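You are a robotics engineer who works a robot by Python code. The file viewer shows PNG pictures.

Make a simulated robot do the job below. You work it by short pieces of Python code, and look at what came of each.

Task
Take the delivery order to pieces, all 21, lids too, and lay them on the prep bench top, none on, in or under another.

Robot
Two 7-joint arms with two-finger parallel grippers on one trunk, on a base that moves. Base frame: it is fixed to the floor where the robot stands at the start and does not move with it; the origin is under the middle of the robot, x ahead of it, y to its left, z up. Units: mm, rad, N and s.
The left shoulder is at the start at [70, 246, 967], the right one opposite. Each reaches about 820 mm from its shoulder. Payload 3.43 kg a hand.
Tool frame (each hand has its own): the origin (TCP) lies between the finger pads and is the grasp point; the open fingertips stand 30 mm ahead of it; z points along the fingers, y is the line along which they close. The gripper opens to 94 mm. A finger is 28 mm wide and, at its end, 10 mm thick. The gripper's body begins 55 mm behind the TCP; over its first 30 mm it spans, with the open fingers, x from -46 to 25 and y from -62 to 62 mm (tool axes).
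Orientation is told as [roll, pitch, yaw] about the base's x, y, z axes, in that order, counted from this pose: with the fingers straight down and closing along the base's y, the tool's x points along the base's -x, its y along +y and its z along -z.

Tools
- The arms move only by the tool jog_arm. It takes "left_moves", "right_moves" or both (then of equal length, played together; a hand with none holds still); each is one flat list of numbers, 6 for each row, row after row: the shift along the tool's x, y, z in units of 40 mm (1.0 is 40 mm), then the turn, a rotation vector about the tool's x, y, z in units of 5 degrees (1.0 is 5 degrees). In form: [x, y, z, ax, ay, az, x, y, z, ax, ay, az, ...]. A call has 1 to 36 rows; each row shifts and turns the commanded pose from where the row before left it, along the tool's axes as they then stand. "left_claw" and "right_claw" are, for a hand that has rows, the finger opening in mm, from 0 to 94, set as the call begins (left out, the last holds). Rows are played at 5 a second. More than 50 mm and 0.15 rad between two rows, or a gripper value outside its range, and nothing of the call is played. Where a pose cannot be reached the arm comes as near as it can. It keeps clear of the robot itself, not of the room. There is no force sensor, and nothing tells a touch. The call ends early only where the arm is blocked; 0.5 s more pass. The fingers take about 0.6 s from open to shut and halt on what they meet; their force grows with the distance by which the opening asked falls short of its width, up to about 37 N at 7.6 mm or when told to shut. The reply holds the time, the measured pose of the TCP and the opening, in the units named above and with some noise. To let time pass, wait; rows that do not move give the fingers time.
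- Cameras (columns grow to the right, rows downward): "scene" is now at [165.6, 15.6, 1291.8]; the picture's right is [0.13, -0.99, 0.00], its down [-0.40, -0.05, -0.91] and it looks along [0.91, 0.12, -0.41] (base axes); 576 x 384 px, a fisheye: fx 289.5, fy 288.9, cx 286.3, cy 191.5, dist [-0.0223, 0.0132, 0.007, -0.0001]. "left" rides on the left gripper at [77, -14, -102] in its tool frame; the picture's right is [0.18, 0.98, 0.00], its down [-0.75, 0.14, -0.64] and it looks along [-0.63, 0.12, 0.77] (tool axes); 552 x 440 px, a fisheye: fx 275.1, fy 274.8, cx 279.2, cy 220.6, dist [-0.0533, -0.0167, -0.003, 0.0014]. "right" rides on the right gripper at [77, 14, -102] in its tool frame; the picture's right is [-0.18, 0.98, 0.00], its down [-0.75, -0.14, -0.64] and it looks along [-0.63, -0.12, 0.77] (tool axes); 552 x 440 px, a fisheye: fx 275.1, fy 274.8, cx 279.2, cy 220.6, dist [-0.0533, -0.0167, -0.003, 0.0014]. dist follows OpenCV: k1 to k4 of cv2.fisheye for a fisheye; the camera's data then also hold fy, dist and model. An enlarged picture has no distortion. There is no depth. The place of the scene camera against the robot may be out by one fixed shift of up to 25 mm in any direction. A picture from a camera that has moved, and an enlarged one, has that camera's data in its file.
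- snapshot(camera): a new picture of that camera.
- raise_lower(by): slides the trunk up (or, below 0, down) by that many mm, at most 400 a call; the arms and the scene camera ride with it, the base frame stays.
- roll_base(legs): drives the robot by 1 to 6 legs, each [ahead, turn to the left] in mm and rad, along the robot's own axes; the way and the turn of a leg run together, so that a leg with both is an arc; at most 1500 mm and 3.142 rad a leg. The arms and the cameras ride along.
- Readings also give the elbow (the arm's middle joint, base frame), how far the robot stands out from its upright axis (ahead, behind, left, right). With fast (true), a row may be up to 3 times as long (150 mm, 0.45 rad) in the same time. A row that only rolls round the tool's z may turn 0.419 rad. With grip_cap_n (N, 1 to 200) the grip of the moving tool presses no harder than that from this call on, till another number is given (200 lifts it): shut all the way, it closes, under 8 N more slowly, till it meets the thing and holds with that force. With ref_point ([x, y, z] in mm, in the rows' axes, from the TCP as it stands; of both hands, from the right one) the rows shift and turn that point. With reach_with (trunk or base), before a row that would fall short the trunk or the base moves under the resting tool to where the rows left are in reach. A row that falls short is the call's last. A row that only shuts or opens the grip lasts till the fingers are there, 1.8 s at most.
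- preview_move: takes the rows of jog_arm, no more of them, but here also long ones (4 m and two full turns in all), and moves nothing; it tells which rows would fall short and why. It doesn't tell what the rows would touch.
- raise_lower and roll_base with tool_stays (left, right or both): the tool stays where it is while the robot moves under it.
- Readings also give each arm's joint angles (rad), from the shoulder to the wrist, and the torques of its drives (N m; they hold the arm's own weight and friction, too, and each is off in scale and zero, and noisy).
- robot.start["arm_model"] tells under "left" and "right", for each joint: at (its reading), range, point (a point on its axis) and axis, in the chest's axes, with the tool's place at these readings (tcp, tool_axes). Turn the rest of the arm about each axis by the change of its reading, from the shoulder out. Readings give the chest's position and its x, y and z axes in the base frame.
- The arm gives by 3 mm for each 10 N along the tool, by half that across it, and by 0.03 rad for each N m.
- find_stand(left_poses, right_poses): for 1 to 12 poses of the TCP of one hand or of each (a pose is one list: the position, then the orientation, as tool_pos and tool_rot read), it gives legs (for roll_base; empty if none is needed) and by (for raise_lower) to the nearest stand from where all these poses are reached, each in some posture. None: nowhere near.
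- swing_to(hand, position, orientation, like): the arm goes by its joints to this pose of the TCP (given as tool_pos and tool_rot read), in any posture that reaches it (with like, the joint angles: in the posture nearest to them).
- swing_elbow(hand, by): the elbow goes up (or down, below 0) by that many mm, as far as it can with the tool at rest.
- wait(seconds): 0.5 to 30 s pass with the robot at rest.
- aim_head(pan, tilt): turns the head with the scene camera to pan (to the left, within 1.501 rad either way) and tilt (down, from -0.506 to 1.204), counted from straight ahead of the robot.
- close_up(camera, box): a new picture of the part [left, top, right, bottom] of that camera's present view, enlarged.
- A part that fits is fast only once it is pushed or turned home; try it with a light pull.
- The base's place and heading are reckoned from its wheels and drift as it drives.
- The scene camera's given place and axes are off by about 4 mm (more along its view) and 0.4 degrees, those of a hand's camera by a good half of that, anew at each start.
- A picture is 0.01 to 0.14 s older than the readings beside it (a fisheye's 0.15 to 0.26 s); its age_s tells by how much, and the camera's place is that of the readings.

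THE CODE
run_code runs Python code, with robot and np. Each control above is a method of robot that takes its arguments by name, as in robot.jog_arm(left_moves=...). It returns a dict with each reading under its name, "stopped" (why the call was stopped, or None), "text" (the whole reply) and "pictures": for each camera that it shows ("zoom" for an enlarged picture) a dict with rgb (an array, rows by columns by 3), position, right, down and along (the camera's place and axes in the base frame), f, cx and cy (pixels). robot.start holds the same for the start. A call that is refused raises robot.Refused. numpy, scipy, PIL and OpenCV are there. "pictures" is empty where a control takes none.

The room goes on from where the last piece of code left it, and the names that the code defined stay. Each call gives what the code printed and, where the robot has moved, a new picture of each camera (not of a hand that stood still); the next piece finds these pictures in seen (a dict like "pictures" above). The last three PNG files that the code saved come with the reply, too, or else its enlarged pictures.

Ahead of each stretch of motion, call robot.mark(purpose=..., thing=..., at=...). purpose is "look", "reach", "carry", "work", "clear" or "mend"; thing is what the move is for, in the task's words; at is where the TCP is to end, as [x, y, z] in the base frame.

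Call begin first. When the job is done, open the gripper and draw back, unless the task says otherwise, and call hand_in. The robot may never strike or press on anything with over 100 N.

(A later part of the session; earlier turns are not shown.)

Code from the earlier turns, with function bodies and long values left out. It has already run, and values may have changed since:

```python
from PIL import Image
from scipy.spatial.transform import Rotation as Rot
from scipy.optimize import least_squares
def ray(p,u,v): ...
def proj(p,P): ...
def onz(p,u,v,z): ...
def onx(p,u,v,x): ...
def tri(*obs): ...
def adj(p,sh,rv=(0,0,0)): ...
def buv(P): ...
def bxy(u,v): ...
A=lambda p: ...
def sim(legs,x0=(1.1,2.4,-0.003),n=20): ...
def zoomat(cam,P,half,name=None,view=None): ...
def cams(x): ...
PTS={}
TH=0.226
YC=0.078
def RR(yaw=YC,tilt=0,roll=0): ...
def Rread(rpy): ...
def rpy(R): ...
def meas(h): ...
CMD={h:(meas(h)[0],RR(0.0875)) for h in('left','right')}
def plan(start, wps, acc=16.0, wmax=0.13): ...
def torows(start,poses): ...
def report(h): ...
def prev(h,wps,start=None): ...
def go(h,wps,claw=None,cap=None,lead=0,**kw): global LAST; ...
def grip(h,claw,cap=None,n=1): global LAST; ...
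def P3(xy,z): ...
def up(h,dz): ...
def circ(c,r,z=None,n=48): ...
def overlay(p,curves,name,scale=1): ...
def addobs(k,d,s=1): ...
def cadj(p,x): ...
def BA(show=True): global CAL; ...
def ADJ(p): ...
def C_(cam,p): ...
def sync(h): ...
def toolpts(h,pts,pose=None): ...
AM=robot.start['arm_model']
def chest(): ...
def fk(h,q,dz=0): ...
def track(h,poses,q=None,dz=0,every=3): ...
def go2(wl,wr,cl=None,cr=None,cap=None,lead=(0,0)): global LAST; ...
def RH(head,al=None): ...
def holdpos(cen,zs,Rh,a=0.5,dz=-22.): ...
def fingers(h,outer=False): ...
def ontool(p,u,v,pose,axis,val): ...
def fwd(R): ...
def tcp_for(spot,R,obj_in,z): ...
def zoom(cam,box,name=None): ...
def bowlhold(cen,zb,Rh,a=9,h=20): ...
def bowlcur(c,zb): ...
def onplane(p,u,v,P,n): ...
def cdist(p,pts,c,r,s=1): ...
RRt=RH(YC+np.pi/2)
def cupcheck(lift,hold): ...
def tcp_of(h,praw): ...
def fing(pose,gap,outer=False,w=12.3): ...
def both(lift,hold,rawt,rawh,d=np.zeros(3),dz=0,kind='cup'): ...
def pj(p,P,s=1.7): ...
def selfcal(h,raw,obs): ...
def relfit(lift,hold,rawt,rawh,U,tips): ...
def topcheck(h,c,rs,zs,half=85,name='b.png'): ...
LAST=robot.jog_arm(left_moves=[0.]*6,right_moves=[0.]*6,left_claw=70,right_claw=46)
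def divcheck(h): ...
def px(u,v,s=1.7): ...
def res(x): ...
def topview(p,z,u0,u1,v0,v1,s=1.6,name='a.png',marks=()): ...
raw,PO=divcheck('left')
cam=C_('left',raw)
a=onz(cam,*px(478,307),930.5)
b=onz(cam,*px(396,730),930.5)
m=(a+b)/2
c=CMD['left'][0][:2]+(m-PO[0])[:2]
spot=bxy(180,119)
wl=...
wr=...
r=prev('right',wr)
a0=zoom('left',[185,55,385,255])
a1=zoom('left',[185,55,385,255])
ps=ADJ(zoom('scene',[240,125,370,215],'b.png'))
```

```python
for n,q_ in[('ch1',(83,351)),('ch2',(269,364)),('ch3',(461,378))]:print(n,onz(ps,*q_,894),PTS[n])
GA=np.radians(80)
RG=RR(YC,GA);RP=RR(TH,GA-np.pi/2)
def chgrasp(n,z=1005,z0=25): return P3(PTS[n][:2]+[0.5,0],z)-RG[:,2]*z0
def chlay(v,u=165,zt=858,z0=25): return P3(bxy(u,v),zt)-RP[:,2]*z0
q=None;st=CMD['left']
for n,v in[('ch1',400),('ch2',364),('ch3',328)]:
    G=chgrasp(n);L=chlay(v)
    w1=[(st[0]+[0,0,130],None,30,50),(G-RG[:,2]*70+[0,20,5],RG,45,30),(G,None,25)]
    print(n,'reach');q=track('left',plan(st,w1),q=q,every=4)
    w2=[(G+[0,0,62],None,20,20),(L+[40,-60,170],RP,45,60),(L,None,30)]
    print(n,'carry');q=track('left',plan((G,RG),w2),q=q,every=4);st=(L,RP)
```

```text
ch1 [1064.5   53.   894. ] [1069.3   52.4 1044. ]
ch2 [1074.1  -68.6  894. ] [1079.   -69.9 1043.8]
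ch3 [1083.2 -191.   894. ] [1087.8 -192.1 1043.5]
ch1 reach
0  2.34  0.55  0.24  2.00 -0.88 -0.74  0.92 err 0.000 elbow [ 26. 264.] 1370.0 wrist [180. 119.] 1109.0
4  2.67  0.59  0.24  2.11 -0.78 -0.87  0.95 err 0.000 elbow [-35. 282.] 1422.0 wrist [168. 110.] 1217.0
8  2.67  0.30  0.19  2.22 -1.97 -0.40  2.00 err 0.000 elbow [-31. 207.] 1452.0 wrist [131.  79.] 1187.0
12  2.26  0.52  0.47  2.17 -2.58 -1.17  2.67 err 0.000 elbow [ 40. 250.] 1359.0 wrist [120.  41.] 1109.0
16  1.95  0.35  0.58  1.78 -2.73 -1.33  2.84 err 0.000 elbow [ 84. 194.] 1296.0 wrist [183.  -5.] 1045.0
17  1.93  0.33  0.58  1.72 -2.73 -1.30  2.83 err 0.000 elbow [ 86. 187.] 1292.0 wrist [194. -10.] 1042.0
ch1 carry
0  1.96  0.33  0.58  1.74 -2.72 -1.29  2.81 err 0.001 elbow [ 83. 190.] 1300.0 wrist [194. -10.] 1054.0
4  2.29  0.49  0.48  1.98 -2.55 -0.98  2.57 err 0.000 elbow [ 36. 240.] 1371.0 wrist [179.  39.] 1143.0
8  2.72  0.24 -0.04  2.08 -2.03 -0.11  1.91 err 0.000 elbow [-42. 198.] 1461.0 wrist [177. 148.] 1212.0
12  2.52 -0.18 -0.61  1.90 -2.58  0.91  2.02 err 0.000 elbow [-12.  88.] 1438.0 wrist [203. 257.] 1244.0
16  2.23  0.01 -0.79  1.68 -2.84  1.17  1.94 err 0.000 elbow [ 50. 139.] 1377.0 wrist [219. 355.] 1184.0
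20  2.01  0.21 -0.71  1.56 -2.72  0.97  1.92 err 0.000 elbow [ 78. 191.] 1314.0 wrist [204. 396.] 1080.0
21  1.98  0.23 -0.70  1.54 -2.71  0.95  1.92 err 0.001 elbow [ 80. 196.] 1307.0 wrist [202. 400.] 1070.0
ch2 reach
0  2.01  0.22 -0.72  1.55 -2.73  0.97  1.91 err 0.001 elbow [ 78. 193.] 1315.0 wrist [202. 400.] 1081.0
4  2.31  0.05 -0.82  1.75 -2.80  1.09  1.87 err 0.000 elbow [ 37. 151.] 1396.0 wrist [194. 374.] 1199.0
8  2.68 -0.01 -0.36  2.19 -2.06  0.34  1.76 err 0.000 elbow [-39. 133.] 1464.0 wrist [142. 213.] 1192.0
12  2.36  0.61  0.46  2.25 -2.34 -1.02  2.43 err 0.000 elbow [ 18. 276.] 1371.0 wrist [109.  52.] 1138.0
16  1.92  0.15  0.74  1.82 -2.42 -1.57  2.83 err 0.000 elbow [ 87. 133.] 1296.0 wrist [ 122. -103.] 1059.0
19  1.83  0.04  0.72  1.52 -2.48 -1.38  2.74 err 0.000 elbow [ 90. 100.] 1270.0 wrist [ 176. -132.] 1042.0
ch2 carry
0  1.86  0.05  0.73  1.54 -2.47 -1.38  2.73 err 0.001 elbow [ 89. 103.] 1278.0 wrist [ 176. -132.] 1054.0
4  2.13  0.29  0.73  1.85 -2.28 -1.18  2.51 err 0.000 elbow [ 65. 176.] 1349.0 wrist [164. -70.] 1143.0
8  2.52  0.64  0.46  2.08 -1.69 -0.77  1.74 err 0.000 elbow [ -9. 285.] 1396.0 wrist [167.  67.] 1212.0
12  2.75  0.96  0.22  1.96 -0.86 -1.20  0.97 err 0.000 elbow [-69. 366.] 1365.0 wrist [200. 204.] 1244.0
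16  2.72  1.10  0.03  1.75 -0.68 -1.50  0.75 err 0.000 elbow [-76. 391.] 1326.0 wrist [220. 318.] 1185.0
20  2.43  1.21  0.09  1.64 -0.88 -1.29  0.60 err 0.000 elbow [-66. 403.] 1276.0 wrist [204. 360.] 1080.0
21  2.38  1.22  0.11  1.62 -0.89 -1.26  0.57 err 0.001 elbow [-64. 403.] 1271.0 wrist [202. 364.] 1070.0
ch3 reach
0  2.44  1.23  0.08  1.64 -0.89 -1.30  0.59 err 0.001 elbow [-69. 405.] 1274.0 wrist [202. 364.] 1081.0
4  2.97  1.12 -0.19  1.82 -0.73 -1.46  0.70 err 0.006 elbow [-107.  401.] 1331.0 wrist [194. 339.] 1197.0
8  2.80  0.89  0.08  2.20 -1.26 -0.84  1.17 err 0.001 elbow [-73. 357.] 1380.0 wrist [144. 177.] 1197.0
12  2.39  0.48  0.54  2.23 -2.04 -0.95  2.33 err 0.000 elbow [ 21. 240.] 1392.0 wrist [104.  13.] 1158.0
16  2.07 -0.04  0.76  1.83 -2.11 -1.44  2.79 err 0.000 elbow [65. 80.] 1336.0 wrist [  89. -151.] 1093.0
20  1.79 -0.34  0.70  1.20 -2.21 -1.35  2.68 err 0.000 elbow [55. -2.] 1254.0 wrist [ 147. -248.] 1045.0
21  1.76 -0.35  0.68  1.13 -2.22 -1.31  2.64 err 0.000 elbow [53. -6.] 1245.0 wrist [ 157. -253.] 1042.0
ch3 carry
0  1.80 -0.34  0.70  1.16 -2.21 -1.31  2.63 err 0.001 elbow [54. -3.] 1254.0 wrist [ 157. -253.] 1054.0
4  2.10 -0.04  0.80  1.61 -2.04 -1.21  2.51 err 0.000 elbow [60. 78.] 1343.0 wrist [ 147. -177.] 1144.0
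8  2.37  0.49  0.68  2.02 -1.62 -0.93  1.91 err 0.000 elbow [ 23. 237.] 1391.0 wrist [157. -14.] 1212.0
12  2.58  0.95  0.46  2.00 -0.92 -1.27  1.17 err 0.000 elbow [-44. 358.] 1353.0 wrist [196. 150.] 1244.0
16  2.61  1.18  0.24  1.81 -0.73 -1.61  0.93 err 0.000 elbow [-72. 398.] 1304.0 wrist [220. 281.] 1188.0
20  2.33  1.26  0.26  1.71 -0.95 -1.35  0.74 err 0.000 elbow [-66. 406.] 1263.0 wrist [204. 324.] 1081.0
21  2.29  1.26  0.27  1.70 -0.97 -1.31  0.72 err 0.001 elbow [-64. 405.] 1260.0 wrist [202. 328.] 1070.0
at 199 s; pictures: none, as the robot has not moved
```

```python
def ik(h,P,R,qref,wt=(1,1.5,1,.3,.5,.3,.4)):
    rg=np.array(AM[h]['range']);qref=np.array(qref,float)
    def r(q):
        p,Rr,_,_=fk(h,q);return np.r_[(p-P),Rot.from_matrix(Rr@R.T).as_rotvec()*300,(q-qref)*np.array(wt)*1.0]
    f=least_squares(r,np.clip(qref,rg[:,0]+.02,rg[:,1]-.02),bounds=(rg[:,0]+.01,rg[:,1]-.01));assert np.linalg.norm(f.fun[:6])<1,f.fun;return f.x
HANDPTS=np.array([(x,y,33) for x in(-14,14) for y in(-30,30)]+[(x,y,z) for x in(-25,25) for y in(-65,65) for z in(-55,-112)]+[(-46,0,-58),(97,-14,-90),(97,-14,-120),(70,-14,-85),(50,0,-190),(-50,0,-190)],float)
def swingcheck(q0,q1,stick=False,n=9):
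    for t in np.linspace(0,1,n):
        p,R,pts,_=fk('left',q0+t*(q1-q0));H=HANDPTS@R.T+p;lo=H[H[:,2].argmin()]
        s=''
        if stick:
            e=p+R@(np.array([0,0,25])+150*(RG.T@[0,0,-1]));s=' stick end %s %d'%(buv(e).round(),e[2])
        print('  tcp',buv(p).round(),p[2].round(),'low',buv(lo).round(),lo[2].round(),'vmax',max(buv(x)[1] for x in H).round(),'elbow v',buv(pts[3])[1].round(),s)
qc=track('left',plan(CMD['left'],[(up('left',75),None,30)]),every=0)
PLAN={}
for n,v in[('ch1',400),('ch2',364),('ch3',328)]:
    G=chgrasp(n);L=chlay(v)
    qp=ik('left',G-RG[:,2]*45,RG,[2.0,0.0,0.2,1.8,-0.3,1.2,0.5]);print(n,'pre',np.round(qp,2).tolist());swingcheck(qc,qp,n=7)
    qg=track('left',plan((G-RG[:,2]*45,RG),[(G,None,20),(G+[0,0,70],None,20)]),q=qp,every=0);print(' up',np.round(qg,2).tolist())
    ql=ik('left',L+[0,0,130],RP,[2.4,0.5,-0.3,1.7,-0.2,-0.8,-0.1]);print(' over',np.round(ql,2).tolist());swingcheck(qg,ql,True)
    qd=track('left',plan((L+[0,0,130],RP),[(L,None,20)]),q=ql,every=20)
    qc=track('left',plan((L,RP),[(L+[0,0,110],None,20)]),q=qd,every=0);PLAN[n]=(qp,ql)
```

```text
ch1 pre [2.18, -0.07, 0.25, 1.91, -0.15, 1.37, -0.62]
  tcp [180. 119.] 982.0 low [198. 147.] 949.0 vmax 187.0 elbow v 281.0 
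  tcp [205.  60.] 972.0 low [201.  85.] 932.0 vmax 151.0 elbow v 250.0 
  tcp [238.  13.] 970.0 low [242.  30.] 927.0 vmax 117.0 elbow v 218.0 
  tcp [273. -21.] 976.0 low [288.  -7.] 934.0 vmax 88.0 elbow v 185.0 
  tcp [306. -39.] 987.0 low [330. -25.] 949.0 vmax 67.0 elbow v 152.0 
  tcp [328. -41.] 1001.0 low [207. -27.] 949.0 vmax 56.0 elbow v 118.0 
  tcp [335. -31.] 1017.0 low [229. -30.] 937.0 vmax 50.0 elbow v 85.0 
 up [2.29, 0.0, 0.29, 1.83, -0.04, 1.13, -0.65]
 over [2.62, 0.53, -0.52, 1.65, 0.02, -1.11, -0.08]
  tcp [379. -38.] 1079.0 low [272. -36.] 999.0 vmax 43.0 elbow v 107.0  stick end [403. -42.] 924
  tcp [398.  11.] 1070.0 low [282.  20.] 1005.0 vmax 93.0 elbow v 130.0  stick end [401.  19.] 913
  tcp [404.  67.] 1058.0 low [280.  80.] 1013.0 vmax 148.0 elbow v 153.0  stick end [383.  86.] 904
  tcp [398. 128.] 1045.0 low [410.  99.] 1010.0 vmax 205.0 elbow v 176.0  stick end [349. 154.] 898
  tcp [376. 191.] 1032.0 low [382. 164.] 995.0 vmax 262.0 elbow v 199.0  stick end [300. 219.] 898
  tcp [341. 252.] 1021.0 low [340. 226.] 983.0 vmax 320.0 elbow v 221.0  stick end [237. 278.] 906
  tcp [293. 309.] 1013.0 low [286. 282.] 976.0 vmax 374.0 elbow v 243.0  stick end [166. 328.] 923
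  tcp [235. 359.] 1010.0 low [221. 330.] 975.0 vmax 423.0 elbow v 264.0  stick end [ 90. 368.] 951
  tcp [169. 400.] 1013.0 low [177. 430.] 978.0 vmax 465.0 elbow v 285.0  stick end [ 15. 400.] 987
0  2.60  0.54 -0.51  1.65  0.01 -1.09 -0.09 err 0.000 elbow [-25. 287.] 1410.0 wrist [202. 400.] 1189.0
7  2.26  0.66 -0.36  1.54 -0.06 -0.85 -0.14 err 0.001 elbow [ 21. 306.] 1336.0 wrist [202. 400.] 1070.0
ch2 pre [2.07, -0.18, 0.52, 1.71, 0.06, 1.42, -0.91]
  tcp [169. 400.] 993.0 low [177. 370.] 958.0 vmax 465.0 elbow v 289.0 
  tcp [274. 326.] 992.0 low [263. 300.] 955.0 vmax 392.0 elbow v 251.0 
  tcp [354. 229.] 998.0 low [352. 203.] 959.0 vmax 298.0 elbow v 211.0 
  tcp [399. 118.] 1007.0 low [405.  91.] 970.0 vmax 197.0 elbow v 169.0 
  tcp [404.   9.] 1015.0 low [280.  36.] 975.0 vmax 96.0 elbow v 127.0 
  tcp [375. -84.] 1019.0 low [261. -65.] 954.0 vmax 5.0 elbow v 86.0 
  tcp [ 317. -153.] 1017.0 low [ 211. -151.] 937.0 vmax -71.0 elbow v 47.0 
 up [2.14, -0.09, 0.57, 1.62, 0.17, 1.23, -1.0]
 over [2.65, 0.49, -0.46, 1.73, -0.02, -1.08, 0.01]
  tcp [ 361. -159.] 1079.0 low [ 254. -158.] 999.0 vmax -78.0 elbow v 70.0  stick end [ 385. -163.] 925
  tcp [ 392. -114.] 1077.0 low [281. -97.] 1006.0 vmax -24.0 elbow v 95.0  stick end [ 405. -108.] 921
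  tcp [411. -55.] 1069.0 low [293. -29.] 1014.0 vmax 38.0 elbow v 121.0  stick end [405. -38.] 913
  tcp [414.  14.] 1057.0 low [289.  45.] 1024.0 vmax 105.0 elbow v 147.0  stick end [383.  41.] 906
  tcp [400.  91.] 1044.0 low [405.  61.] 1008.0 vmax 177.0 elbow v 173.0  stick end [340. 124.] 903
  tcp [366. 170.] 1030.0 low [365. 141.] 993.0 vmax 248.0 elbow v 200.0  stick end [275. 203.] 907
  tcp [315. 244.] 1020.0 low [307. 217.] 983.0 vmax 316.0 elbow v 226.0  stick end [195. 271.] 922
  tcp [248. 310.] 1013.0 low [234. 282.] 979.0 vmax 377.0 elbow v 251.0  stick end [106. 325.] 949
  tcp [169. 364.] 1013.0 low [177. 394.] 978.0 vmax 429.0 elbow v 276.0  stick end [ 15. 364.] 987
0  2.62  0.50 -0.46  1.73 -0.03 -1.05  0.00 err 0.000 elbow [-28. 278.] 1419.0 wrist [202. 364.] 1189.0
7  2.28  0.62 -0.32  1.62 -0.12 -0.80 -0.05 err 0.001 elbow [ 24. 295.] 1345.0 wrist [202. 364.] 1070.0
ch3 pre [1.89, -0.37, 0.69, 1.35, 0.2, 1.44, -1.19]
  tcp [169. 364.] 993.0 low [177. 394.] 958.0 vmax 429.0 elbow v 280.0 
  tcp [294. 284.] 1001.0 low [282. 258.] 964.0 vmax 351.0 elbow v 232.0 
  tcp [386. 165.] 1013.0 low [383. 140.] 973.0 vmax 240.0 elbow v 182.0 
  tcp [429.  27.] 1024.0 low [435.  -1.] 987.0 vmax 116.0 elbow v 132.0 
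  tcp [ 422. -104.] 1031.0 low [309. -61.] 977.0 vmax -6.0 elbow v 82.0 
  tcp [ 375. -207.] 1030.0 low [ 269. -179.] 954.0 vmax -111.0 elbow v 35.0 
  tcp [ 298. -274.] 1017.0 low [ 192. -272.] 937.0 vmax -193.0 elbow v -8.0 
 up [1.95, -0.3, 0.76, 1.25, 0.29, 1.29, -1.29]
 over [2.67, 0.47, -0.4, 1.81, -0.06, -1.05, 0.1]
  tcp [ 342. -280.] 1079.0 low [ 236. -279.] 999.0 vmax -199.0 elbow v 7.0  stick end [ 366. -284.] 925
  tcp [ 386. -240.] 1089.0 low [ 282. -217.] 1009.0 vmax -144.0 elbow v 36.0  stick end [ 412. -235.] 934
  tcp [ 418. -180.] 1087.0 low [ 311. -140.] 1018.0 vmax -77.0 elbow v 67.0  stick end [ 433. -163.] 932
  tcp [ 434. -101.] 1077.0 low [320. -52.] 1028.0 vmax 2.0 elbow v 100.0  stick end [427. -69.] 923
  tcp [429.  -6.] 1062.0 low [433. -36.] 1027.0 vmax 90.0 elbow v 134.0  stick end [391.  36.] 916
  tcp [398.  94.] 1047.0 low [397.  66.] 1009.0 vmax 180.0 elbow v 168.0  stick end [324. 140.] 916
  tcp [342. 189.] 1032.0 low [334. 162.] 994.0 vmax 265.0 elbow v 202.0  stick end [232. 227.] 927
  tcp [263. 269.] 1020.0 low [249. 241.] 985.0 vmax 337.0 elbow v 235.0  stick end [124. 290.] 951
  tcp [169. 328.] 1013.0 low [177. 358.] 978.0 vmax 393.0 elbow v 268.0  stick end [ 15. 328.] 987
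0  2.64  0.48 -0.39  1.80 -0.07 -1.03  0.10 err 0.000 elbow [-29. 269.] 1425.0 wrist [202. 328.] 1189.0
7  2.29  0.57 -0.27  1.70 -0.17 -0.76  0.04 err 0.001 elbow [ 27. 283.] 1352.0 wrist [202. 328.] 1070.0
at 199 s; pictures: none, as the robot has not moved
```

```python
OBST={'plum':(bxy(340,353),23,975),'blue':(bxy(402,209),49,933),'red':(bxy(98,-82),49,933),'green':(bxy(86,-198),49,933),'cupT':(bxy(432,100),24,884),'soy':(bxy(300,-425),23,975),'trayR':(bxy(290,127),43,884),'trayG':(bxy(180,118),43,884)}
DENSE=np.array([(x,y,z) for x in(-14,14) for y in(-32,0,32) for z in(33,10,-15,-40)]+[(x,y,z) for x in(-25,0,25) for y in(-65,-33,0,33,65) for z in(-55,-85,-112)]+[(-46,0,-58),(-46,0,-105)]+[(x,y,z) for x in(65,100) for y in(-34,6) for z in(-85,-125)]+[(50*np.cos(a),50*np.sin(a),z) for a in np.arange(0,6.2,.8) for z in(-140,-190)],float)
def clear(q0,q1,stick,rem):
    best={}
    for t in np.linspace(0,1,60):
        p,R,pts,_=fk('left',q0+t*(q1-q0));D=DENSE
        if stick:D=np.r_[D,[np.array([0,0,25])+s*(RG.T@[0,0,-1]) for s in np.linspace(-40,152,12)]]
        H=D@R.T+p
        ob=dict(OBST);ob.update({n:(PTS[n][:2],10,1045) for n in rem})
        for n,(c,r,z) in ob.items():
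            dr=np.maximum(np.hypot(*(H[:,:2]-c).T)-r,0);dz=np.maximum(H[:,2]-z,0);best[n]=min(best.get(n,1e9),np.hypot(dr,dz).min())
        best['floor']=min(best.get('floor',1e9),H[:,2].min()-895)
    return {n:int(d) for n,d in best.items() if d<60}
PRE=lambda G:G-RG[:,2]*58+[0,0,8]
qc=track('left',plan(CMD['left'],[(up('left',105),None,30)]),every=0);rem=['ch1','ch2','ch3']
for n,v in[('ch1',400),('ch2',364),('ch3',328)]:
    G=chgrasp(n);L=chlay(v)
    qp=ik('left',PRE(G),RG,[2.0,0.0,0.2,1.8,-0.3,1.2,0.5]);print(n,'reach',clear(qc,qp,False,rem));rem.remove(n)
    qg=track('left',plan((PRE(G),RG),[(G,None,20),(G+[-10,0,115],None,20)]),q=qp,every=0)
    ql=ik('left',L+[0,0,170],RP,[2.5,0.5,-0.3,1.7,-0.2,-0.9,-0.1]);print(n,'carry',clear(qg,ql,True,rem),np.round(ql,2).tolist())
    qd=track('left',plan((L+[0,0,170],RP),[(L,None,20)]),q=ql,every=20)
    qc=track('left',plan((L,RP),[(L+[0,-15,170],None,20)]),q=qd,every=0);PLAN[n]=(qp,ql)
```

```text
ch1 reach {'red': 44, 'ch1': 35, 'floor': 48}
ch1 carry {'plum': 52, 'blue': 40, 'trayR': 54, 'floor': 43} [2.72, 0.52, -0.52, 1.65, 0.01, -1.23, -0.02]
0  2.70  0.53 -0.52  1.65  0.00 -1.20 -0.02 err 0.000 elbow [-46. 287.] 1426.0 wrist [202. 400.] 1229.0
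9  2.27  0.69 -0.34  1.54 -0.12 -0.86 -0.10 err 0.001 elbow [ 16. 313.] 1335.0 wrist [202. 400.] 1070.0
ch2 reach {'plum': 46, 'red': 35, 'green': 37, 'ch2': 5, 'floor': 48}
ch2 carry {'floor': 49} [2.75, 0.49, -0.47, 1.73, -0.02, -1.2, 0.07]
0  2.73  0.50 -0.46  1.73 -0.03 -1.17  0.06 err 0.000 elbow [-50. 279.] 1434.0 wrist [202. 364.] 1229.0
9  2.29  0.65 -0.30  1.62 -0.17 -0.81 -0.01 err 0.001 elbow [ 19. 302.] 1344.0 wrist [202. 364.] 1070.0
ch3 reach {'green': 33, 'ch3': 1, 'floor': 48}
ch3 carry {} [2.77, 0.46, -0.4, 1.81, -0.05, -1.18, 0.16]
0  2.75  0.47 -0.40  1.81 -0.06 -1.15  0.15 err 0.000 elbow [-52. 271.] 1440.0 wrist [202. 328.] 1229.0
9  2.30  0.60 -0.26  1.70 -0.22 -0.77  0.08 err 0.001 elbow [ 23. 289.] 1351.0 wrist [202. 328.] 1070.0
at 199 s; pictures: none, as the robot has not moved
```

```python
def swing(h,P,R,like):
    global LAST
    LAST=robot.swing_to(hand=h,position=[float(x) for x in P],orientation=rpy(R).tolist(),like=[float(x) for x in like]);CMD[h]=(np.array(P,float),R);report(h)
    if LAST['stopped']:print(LAST['text']);CMD[h]=meas(h);raise RuntimeError('stopped')
G=chgrasp('ch1')
robot.mark(purpose="reach",thing="left chopsticks",at=G.tolist())
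go('left',[(up('left',105),None,35)])
swing('left',PRE(G),RG,PLAN['ch1'][0])
def chcheck(n):
    raw=zoom('left',[170,20,400,280]);PO=tcp_of('left',raw);c=PTS[n];e=np.array([-np.sin(YC),np.cos(YC),0]);f_=np.array([np.cos(YC),np.sin(YC),0])
    cur=[np.array([P3(c,z)+s*9*e-3.5*f_ for z in np.arange(894,1045,10)]) for s in(1,-1)]+fing(PO,LAST['left_finger_gap'])
    overlay(C_('left',raw),cur,'a.png',1.7);print(PO[0],CMD['left'][0]);return raw,PO
raw,PO=chcheck('ch1')
```

```text
left t 200.2 pos [ 815.2  156.9 1012.3] rot [0.006, 0.005, 0.074] err [-1.1 -1.9 -0.2] [ 6.  5. -4.] gap 22.2 elbow uv [-22. 287.] 1408.5 chest z 1216.2 stopped None
   q [2.608, 0.613, 0.257, 2.066, -0.675, -1.002, 0.908] tau [13.01, -4.86, 4.23, -4.16, 0.07, 0.21, -0.03]
left t 203.5 pos [ 989.    45.9 1026.7] rot [0.027, -1.394, 0.053] err [ 0.7 -0.2 -0.7] [5. 3. 2.] gap 22.2 elbow uv [47. 82.] 1375.8 chest z 1216.7 stopped None
   q [2.241, -0.086, 0.253, 1.979, -0.134, 1.379, -0.607] tau [14.77, 0.11, 0.48, -4.58, 0.04, 0.92, -0.08]
[ 988.5   46.1 1027.8] [ 988.3   46.1 1027.4]
at 203 s; pictures: scene, left, a.png
```

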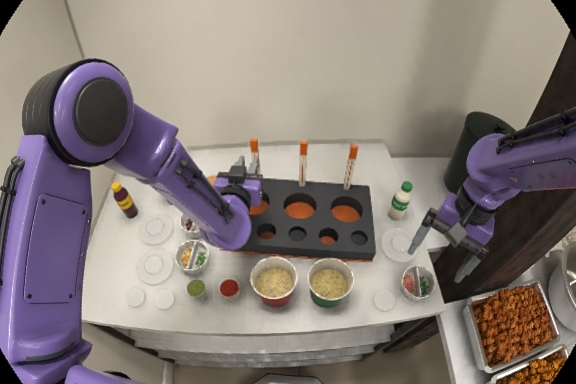

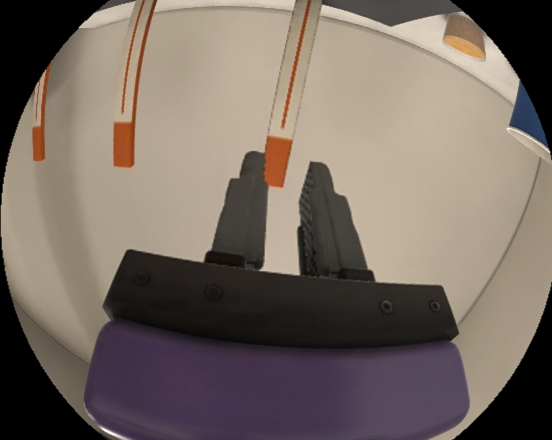

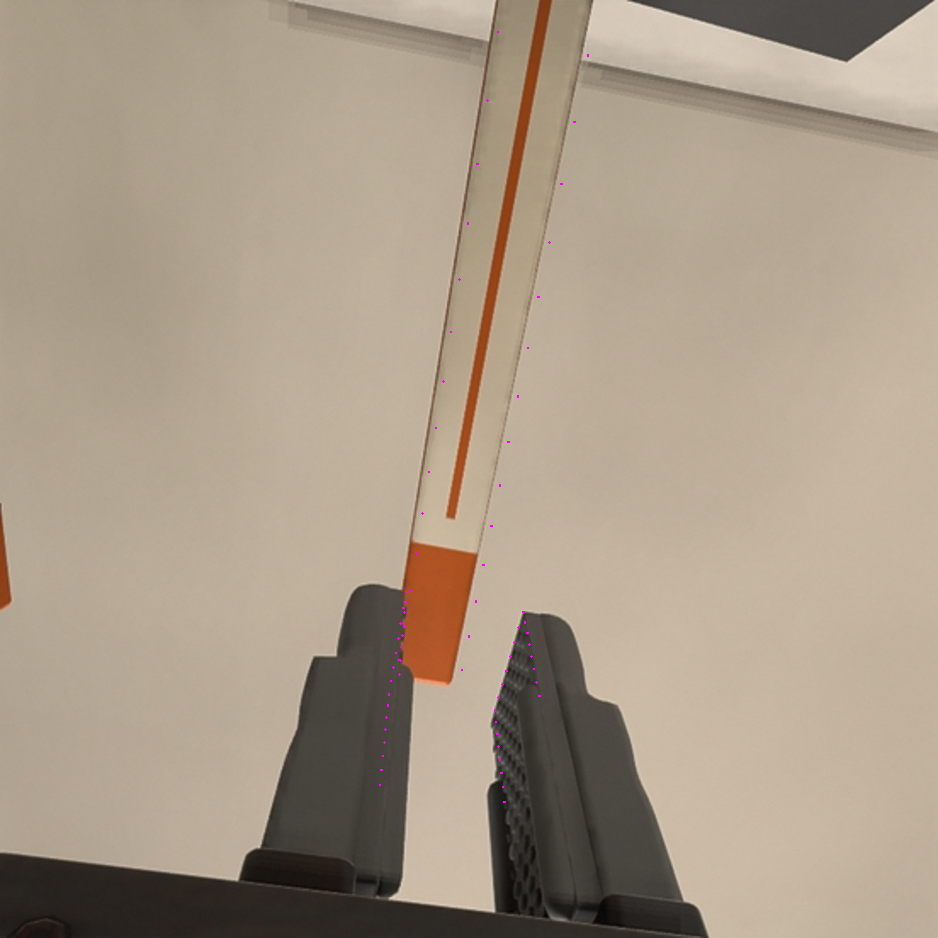

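```python
G=chgrasp('ch1')+[0,-1.8,0]
go('left',[(G,None,14)],claw=42,lead=1)
raw,PO=chcheck('ch1')
ps=ADJ(zoomat('scene',P3(PTS['ch1'],1005),16,'b.png'))
pr=C_('right',zoomat('right',P3(PTS['ch1'],1005),14,'c.png')) if False else None
```

```text
left t 205.9 pos [1045.1   50.1 1009.4] rot [-0.025, -1.395, 0.104] err [-0.1  1.4  0.1] [-4.  1.  1.] gap 42.5 elbow uv [66. 83.] 1338.0 chest z 1216.7 stopped None
   q [2.101, -0.066, 0.241, 1.726, -0.117, 1.236, -0.595] tau [16.59, -0.06, 1.37, -5.35, -0.03, 0.79, -0.07]
[1045.8   49.  1010.3] [1045.2   48.7 1009.3]
at 206 s; pictures: scene, left, a.png, b.png
```

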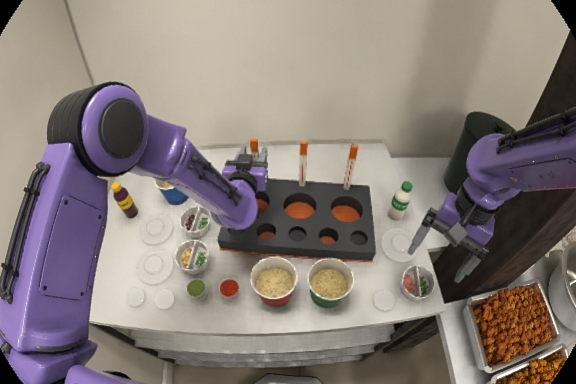

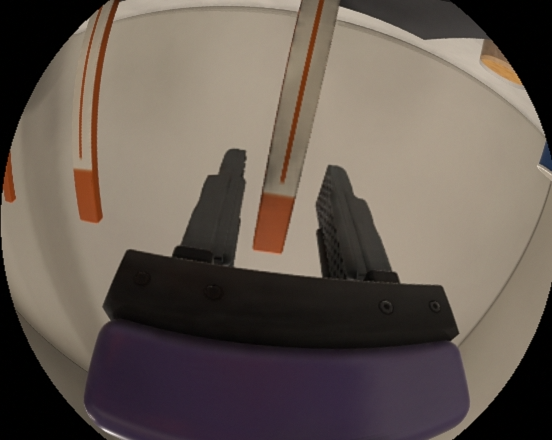

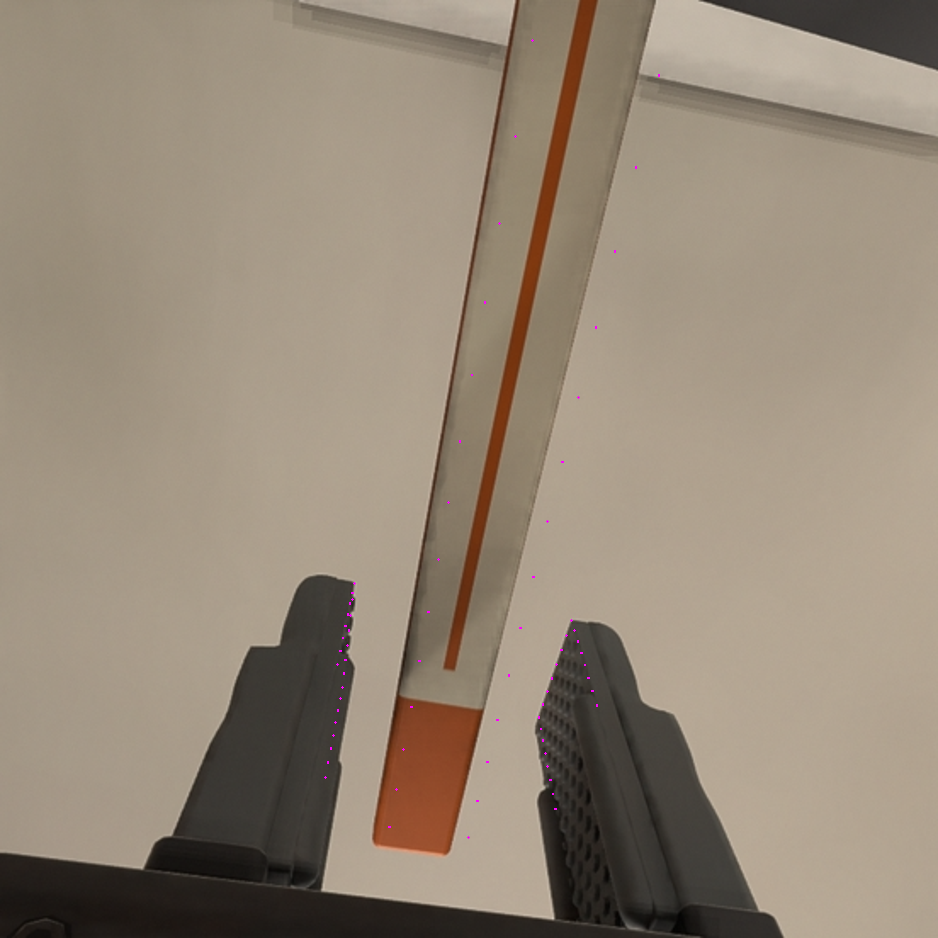

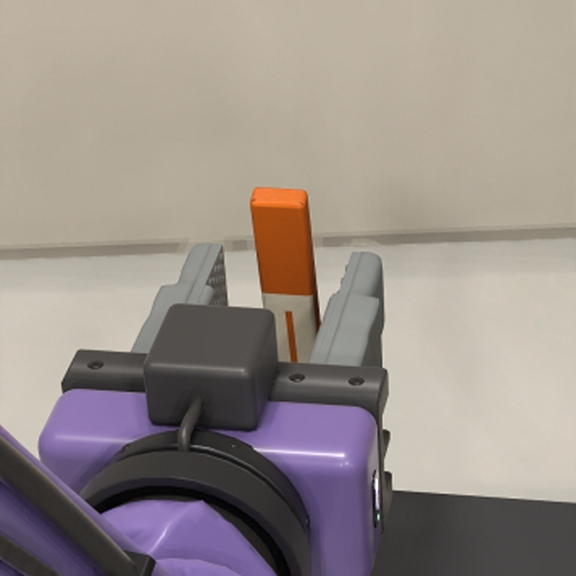

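```python
g=LAST['left_finger_gap']/2+.8
tp=toolpts(None,[(-12.3,g,30),(-12.3,-g,30)],PO);print(proj(ps,tp))
o,dd=ray(ps,289,248);w_=np.mean(tp,0)-o;shift=w_-dd*(w_@dd);print('scene shift',shift)
X,e=tri((C_('left',raw),*px(441.5,703)),(adj(ps,shift),286,293.5));print(X,e,'in tool',PO[1].T@(X-PO[0]))
X2,e=tri((C_('left',raw),*px(411,851)),(adj(ps,shift),279,206));print(X2,e,'in tool',PO[1].T@(X2-PO[0]))
```

```text
[[234.2 243.5]
 [363.9 250.8]]
scene shift [ 1.1 -3.2 -0. ]
[1062.2   48.7 1010.5] [0.4, 0.4] in tool [-3.  -1.5 16. ]
[1062.4   48.1 1047. ] [0.2, 0.2] in tool [-39.   -2.3   9.7]
at 206 s; pictures: none, as the robot has not moved
```

```python
G=CMD['left'][0]-RG[:,2]*5+[0,-1.3,0]
go('left',[(G,None,4)],claw=0,cap=22)
if LAST['left_finger_gap']>20: grip('left',0)
assert 14<LAST['left_finger_gap']<20
L=chlay(400)
robot.mark(purpose="carry",thing="left chopsticks",at=L.tolist())
go('left',[(G+[0,0,45],None,12,5),(G+[-8,0,115],None,30)])
ps=ADJ(zoomat('scene',P3(PTS['ch1'],1040),45,'b.png'))
raw=zoom('left',[170,0,400,280],'a.png')
```

```text
left t 206.9 pos [1042.3   46.9 1010.6] rot [-0.024, -1.394, 0.1] err [ 2.  -0.1  0.4] [-4.  2. -2.] gap 18.3 elbow uv [67. 85.] 1340.0 chest z 1216.7 stopped None
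   q [2.112, -0.072, 0.244, 1.745, -0.113, 1.25, -0.597] tau [17.19, -0.26, 0.61, -4.82, -0.22, 0.81, 0.05]
left t 208.9 pos [1033.3   46.5 1125. ] rot [-0.01, -1.394, 0.09] err [ 1.  -0.5 -0.2] [-2.  2.  2.] gap 17.1 elbow uv [ 12. 116.] 1420.5 chest z 1216.6 stopped None
   q [2.443, 0.019, 0.314, 1.915, 0.037, 1.061, -0.665] tau [15.61, 0.57, 0.99, -7.03, -0.22, 0.93, 0.0]
at 209 s; pictures: scene, left, b.png, a.png
```

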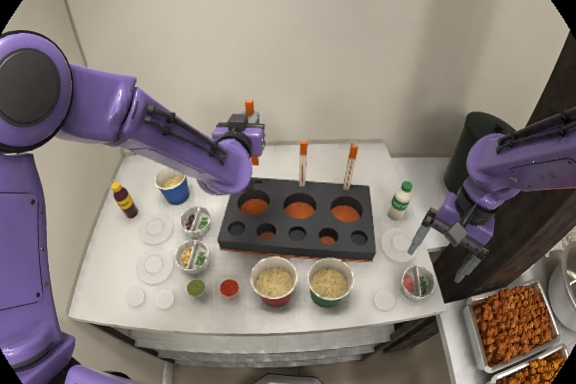

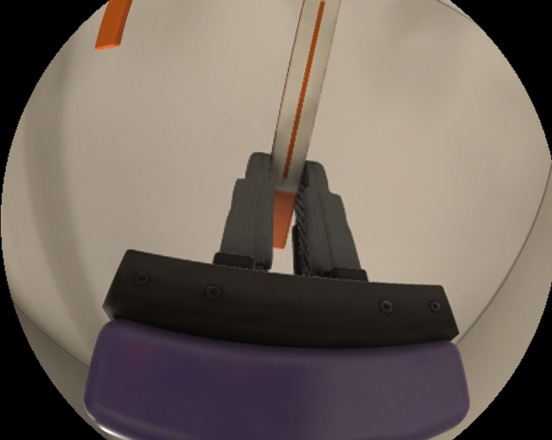

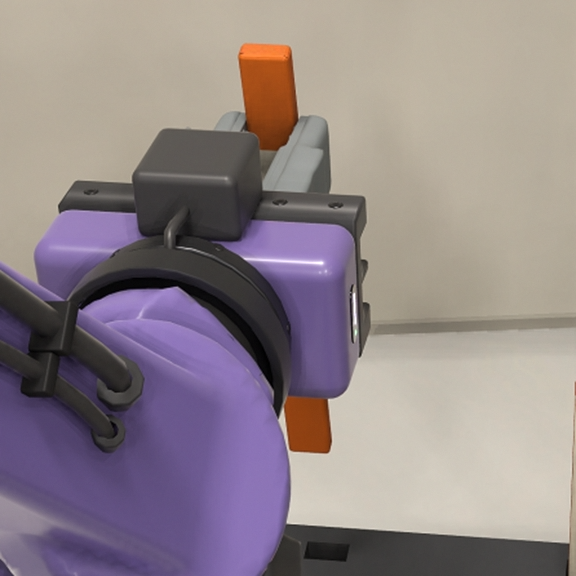

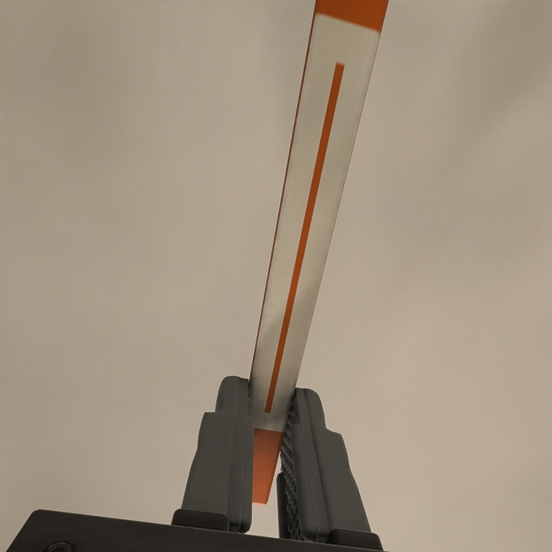

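```python
print(onx(ps,311,452,1053.5),onx(ps,265,57,1053.5))
RP=RR(TH,np.radians(-7))
def chlay(v,u=170,z=884.5): return P3(bxy(u,v),z)
L=chlay(400)
ql=ik('left',L+[0,0,170],RP,[2.5,0.5,-0.3,1.7,-0.2,-0.9,-0.1]);cl=clear(np.array(LAST['left_joint angles']),ql,True,['ch2','ch3']);print(cl)
assert min(cl.values(),default=99)>25
swing('left',L+[0,0,170],RP,ql)
go('left',[(L+[0,0,30],None,35)])
raw=zoom('left',[170,0,400,260]);PO=tcp_of('left',raw)
ps=ADJ(zoomat('scene',P3(bxy(110,400),880),45))
def stickcur(PO,z0=23.5):
    dn=RG.T@[0,0,-1];nn=np.array([-dn[2],0,dn[0]])
    return [np.array(toolpts(None,[np.array([0,s*9,z0])+t*dn-3.5*nn for t in np.linspace(-40,150,20)],PO)) for s in(1,-1)]
overlay(C_('left',raw),stickcur(PO),'a.png',1.5);overlay(ps,stickcur(PO),'b.png',1.5)
print(stickcur(PO)[0][[0,-1]])
```

```text
[1053.5   50.5  973.5] [1053.5   49.3 1160.7]
{'plum': 58, 'blue': 39, 'floor': 49}
left t 212.0 pos [ 744.2  430.2 1054.2] rot [-0.004, 0.121, 0.224] err [ 0.7 -0.2 -0.3] [-4. -2. -2.] gap 17.1 elbow uv [-57. 280.] 1438.3 chest z 1216.2 stopped None
   q [2.752, 0.492, -0.559, 1.686, 0.033, -1.154, -0.079] tau [10.5, -11.28, 0.3, -6.81, -0.03, 0.1, 0.03]
left t 213.7 pos [743.4 431.7 912.7] rot [-0.005, 0.119, 0.221] err [-0.1  1.3 -1.8] [-4. -4. -4.] gap 17.1 elbow uv [  1. 305.] 1363.1 chest z 1216.3 stopped None
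   q [2.403, 0.644, -0.433, 1.625, -0.075, -0.82, -0.164] tau [12.52, -9.62, 0.18, -4.89, 0.03, 0.11, -0.05]
[[776.9 448.5 897.2]
 [591.9 406.2 886.5]]
at 214 s; pictures: scene, left, a.png, b.png
```

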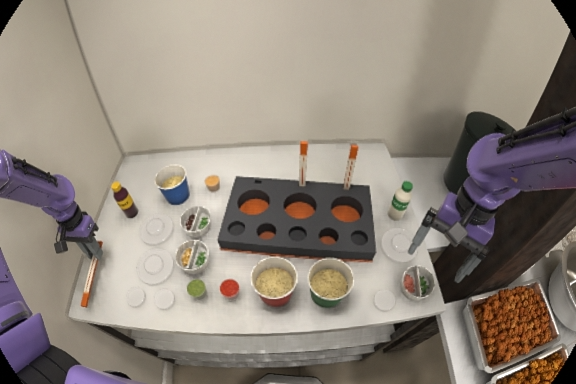

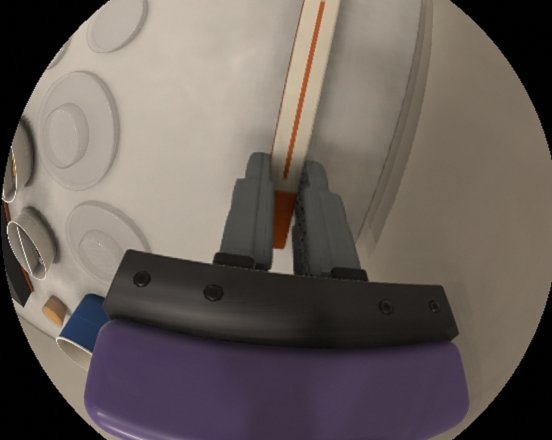

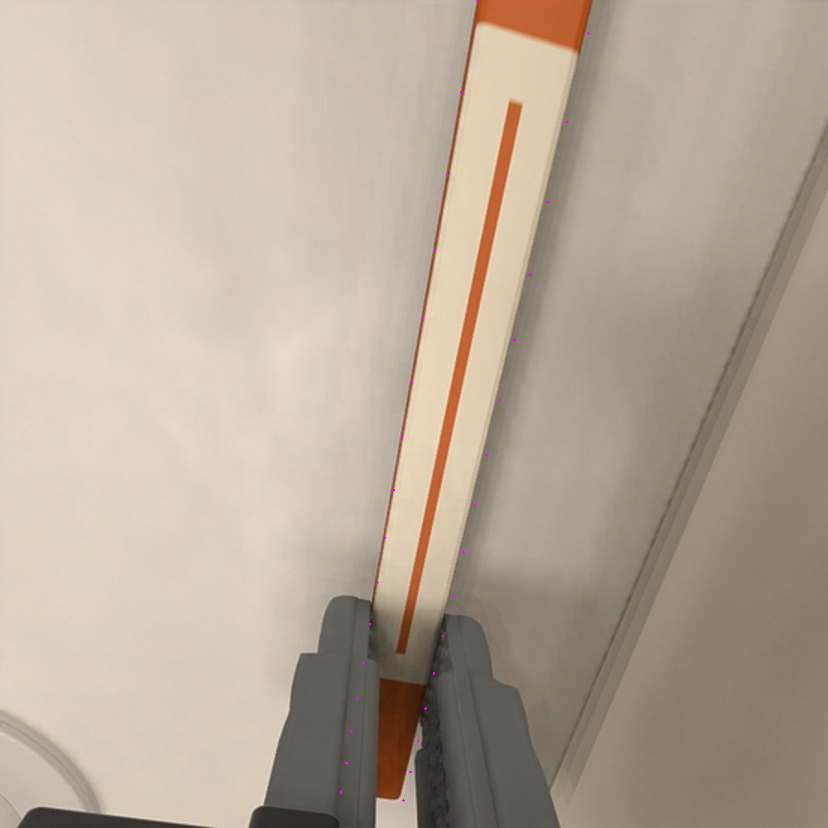

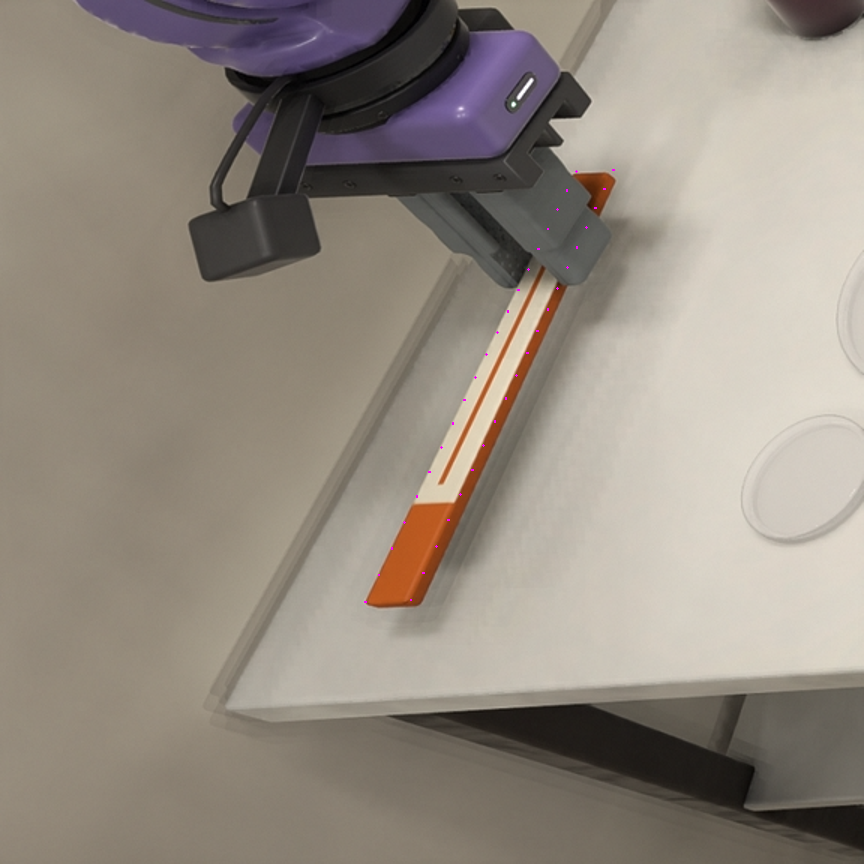

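```python
go('left',[(L+[0,0,8],None,14,3),(L+[0,0,0.7],None,4)])
robot.mark(purpose="clear",thing="left chopsticks",at=(L+[0,0,170]).tolist())
grip('left',32)
raw=zoom('left',[170,0,400,260],'a.png')
def findpre(n,rem):
    G=chgrasp(n)+[-4,-3,0];out=[]
    for lift in([0,-15,170],[-10,-60,170],[0,-120,175]):
        qc=track('left',plan(CMD['left'],[(CMD['left'][0]+[0,0,60],None,30,30),(CMD['left'][0]+lift,None,30)]),every=0)
        for back,dz in[(70,10),(90,15),(60,55),(80,40),(110,25)]:
            P=G-RG[:,2]*back+[0,0,dz]
            try:qp=ik('left',P,RG,[2.1,0.0,0.3,1.8,-0.1,1.3,-0.6])
            except AssertionError:continue
            print(lift,back,dz,clear(qc,qp,False,rem),np.round(qp,2).tolist())
findpre('ch2',['ch2','ch3'])
```

```text
left t 214.9 pos [743.7 429.7 884.2] rot [-0.002, 0.126, 0.222] err [ 0.2 -0.7 -1. ] [-3.  3. -4.] gap 17.1 elbow uv [ 14. 313.] 1342.3 chest z 1216.7 stopped None
   q [2.306, 0.681, -0.377, 1.58, -0.105, -0.782, -0.157] tau [11.75, -8.0, 0.73, -5.38, 0.15, 0.27, 0.01]
left t 215.5 pos [743.9 429.9 883.8] rot [-0.003, 0.126, 0.222] err [ 0.4 -0.5 -1.4] [-4.  3. -4.] gap 32.4 elbow uv [ 14. 313.] 1342.3 chest z 1216.7 stopped None
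   q [2.304, 0.681, -0.375, 1.578, -0.103, -0.784, -0.157] tau [13.12, -8.55, 0.19, -4.61, 0.01, 0.18, -0.03]
[0, -15, 170] 70 10 {'plum': 48, 'red': 28, 'green': 28, 'ch2': 15, 'floor': 52} [2.1, -0.12, 0.6, 1.83, 0.02, 1.53, -1.0]
[0, -15, 170] 90 15 {'plum': 49, 'red': 30, 'green': 30, 'ch2': 28} [2.14, -0.11, 0.62, 1.91, 0.02, 1.58, -1.02]
[0, -15, 170] 60 55 {'plum': 55, 'ch2': 18} [2.22, -0.09, 0.63, 1.85, 0.11, 1.44, -1.02]
[0, -15, 170] 80 40 {'plum': 53, 'red': 54, 'green': 54, 'ch2': 30} [2.2, -0.09, 0.63, 1.91, 0.07, 1.52, -1.03]
[0, -15, 170] 110 25 {'plum': 51, 'red': 40, 'green': 41, 'ch2': 41} [2.19, -0.1, 0.66, 1.99, 0.03, 1.63, -1.04]
[-10, -60, 170] 70 10 {'red': 28, 'green': 28, 'ch2': 21, 'floor': 52} [2.1, -0.12, 0.6, 1.83, 0.02, 1.53, -1.0]
[-10, -60, 170] 90 15 {'red': 30, 'green': 30, 'ch2': 34} [2.14, -0.11, 0.62, 1.91, 0.02, 1.58, -1.02]
[-10, -60, 170] 60 55 {'ch2': 23} [2.22, -0.09, 0.63, 1.85, 0.11, 1.44, -1.02]
[-10, -60, 170] 80 40 {'red': 54, 'green': 54, 'ch2': 33} [2.2, -0.09, 0.63, 1.91, 0.07, 1.52, -1.03]
[-10, -60, 170] 110 25 {'red': 40, 'green': 41, 'ch2': 48} [2.19, -0.1, 0.66, 1.99, 0.03, 1.63, -1.04]
[0, -120, 175] 70 10 {'red': 28, 'green': 28, 'ch2': 26, 'floor': 52} [2.1, -0.12, 0.6, 1.83, 0.02, 1.53, -1.0]
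[0, -120, 175] 90 15 {'red': 30, 'green': 30, 'ch2': 41} [2.14, -0.11, 0.62, 1.91, 0.02, 1.58, -1.02]
[0, -120, 175] 60 55 {'ch2': 29} [2.22, -0.09, 0.63, 1.85, 0.11, 1.44, -1.02]
[0, -120, 175] 80 40 {'red': 54, 'green': 54, 'ch2': 36} [2.2, -0.09, 0.63, 1.91, 0.07, 1.52, -1.03]
[0, -120, 175] 110 25 {'red': 40, 'green': 41, 'ch2': 55} [2.19, -0.1, 0.66, 1.99, 0.03, 1.63, -1.04]
at 216 s; pictures: scene, left, a.png
```

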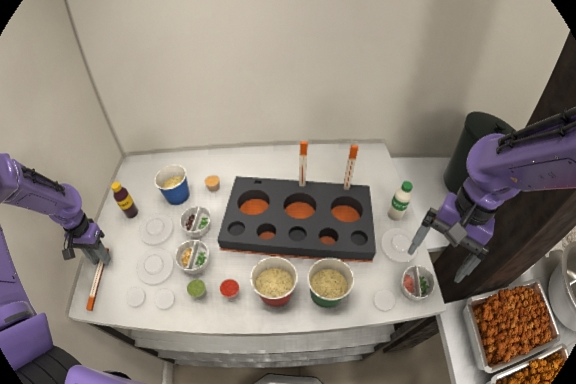

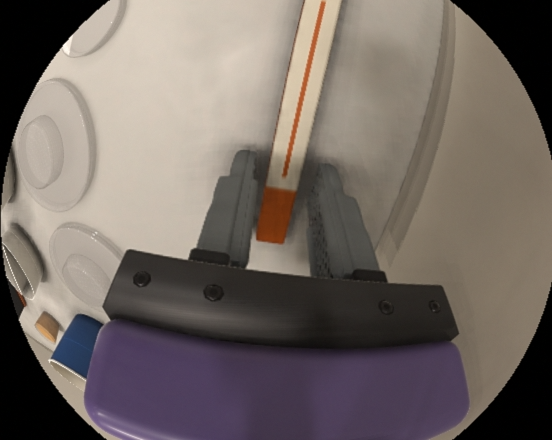

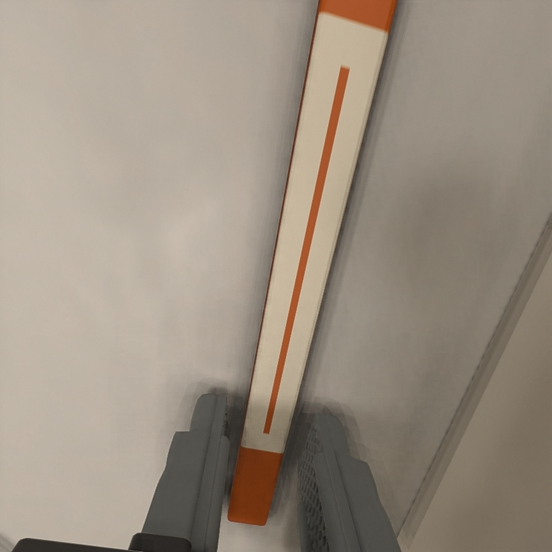

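```python
G=chgrasp('ch2')+[-4,-3,0]
robot.mark(purpose="reach",thing="middle chopsticks",at=G.tolist())
go('left',[(up('left',60),None,30,30),(CMD['left'][0]+[-10,-60,170],None,42)])
P=G-RG[:,2]*80+[0,0,40];qp=ik('left',P,RG,[2.1,0.0,0.3,1.8,-0.1,1.3,-0.6]);cl=clear(np.array(LAST['left_joint angles']),qp,False,['ch2','ch3']);print(cl)
assert min(cl.values(),default=99)>25
swing('left',P,RG,qp)
raw,PO=chcheck('ch2')
```

```text
left t 217.4 pos [ 732.4  370.2 1053.2] rot [-0.002, 0.124, 0.224] err [-1.1 -0.2 -2. ] [-2.  1. -2.] gap 32.4 elbow uv [-71. 254.] 1461.4 chest z 1218.0 stopped None
   q [2.831, 0.382, -0.525, 1.906, 0.016, -1.054, -0.016] tau [9.96, -9.32, 0.78, -6.54, 0.14, -0.01, 0.04]
{'red': 54, 'green': 54, 'ch2': 34}
left t 220.7 pos [ 973.2  -81.8 1064.2] rot [-0.023, -1.395, 0.102] err [ 0.8 -0.9  1. ] [-4.  1.  1.] gap 32.4 elbow uv [40. 65.] 1372.9 chest z 1218.4 stopped None
   q [2.217, -0.115, 0.62, 1.906, 0.094, 1.503, -0.991] tau [14.36, 2.24, 2.24, -4.63, -0.31, 0.72, -0.03]
[ 973.4  -82.3 1064.4] [ 972.4  -80.9 1063.2]
at 221 s; pictures: scene, left, a.png
```

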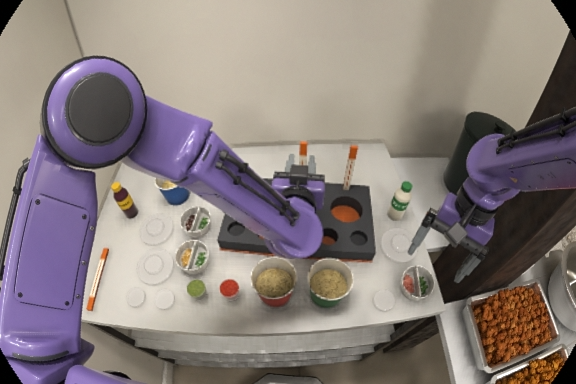

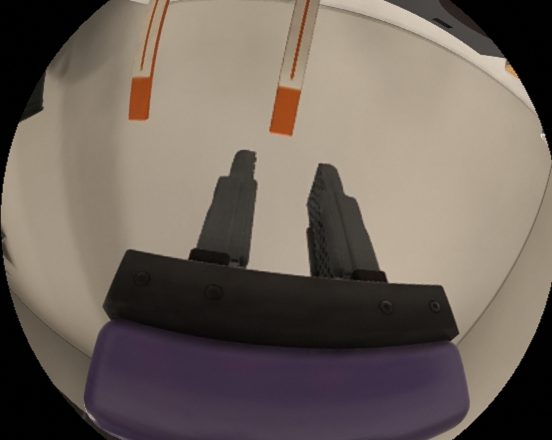

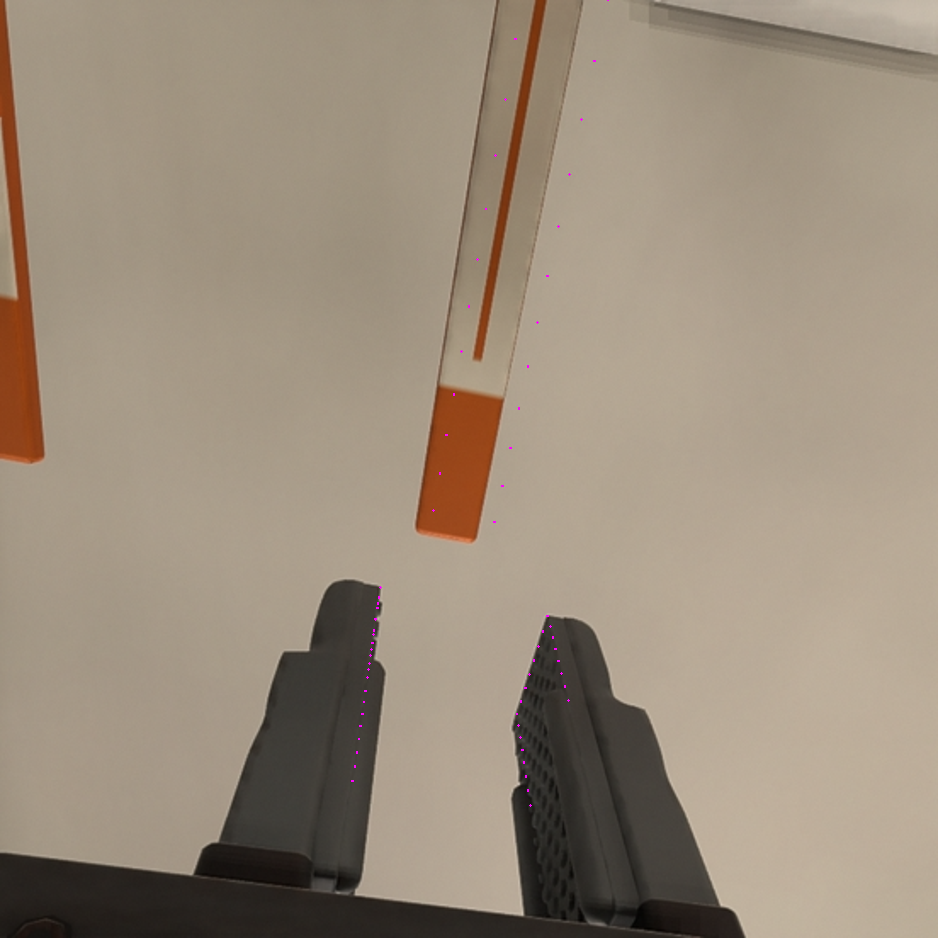

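```python
raw0=raw
go('left',[(G-RG[:,2]*38+[0,0,3],None,25,25),(G,None,14)],claw=42)
raw,PO=chcheck('ch2')
ps=ADJ(zoomat('scene',P3(PTS['ch2'],1005),16,'b.png'))
```

```text
left t 222.2 pos [1050.   -75.4 1010.1] rot [-0.019, -1.396, 0.101] err [-0.9 -0.6  0.8] [-3. -0.  4.] gap 42.1 elbow uv [72. 59.] 1300.1 chest z 1215.8 stopped None
   q [1.957, -0.134, 0.543, 1.534, 0.045, 1.33, -0.977] tau [17.11, 1.72, 2.73, -5.31, -0.44, 0.54, 0.11]
[1050.3  -74.6 1010.3] [1050.9  -74.8 1009.3]
at 222 s; pictures: scene, left, a.png, b.png
```

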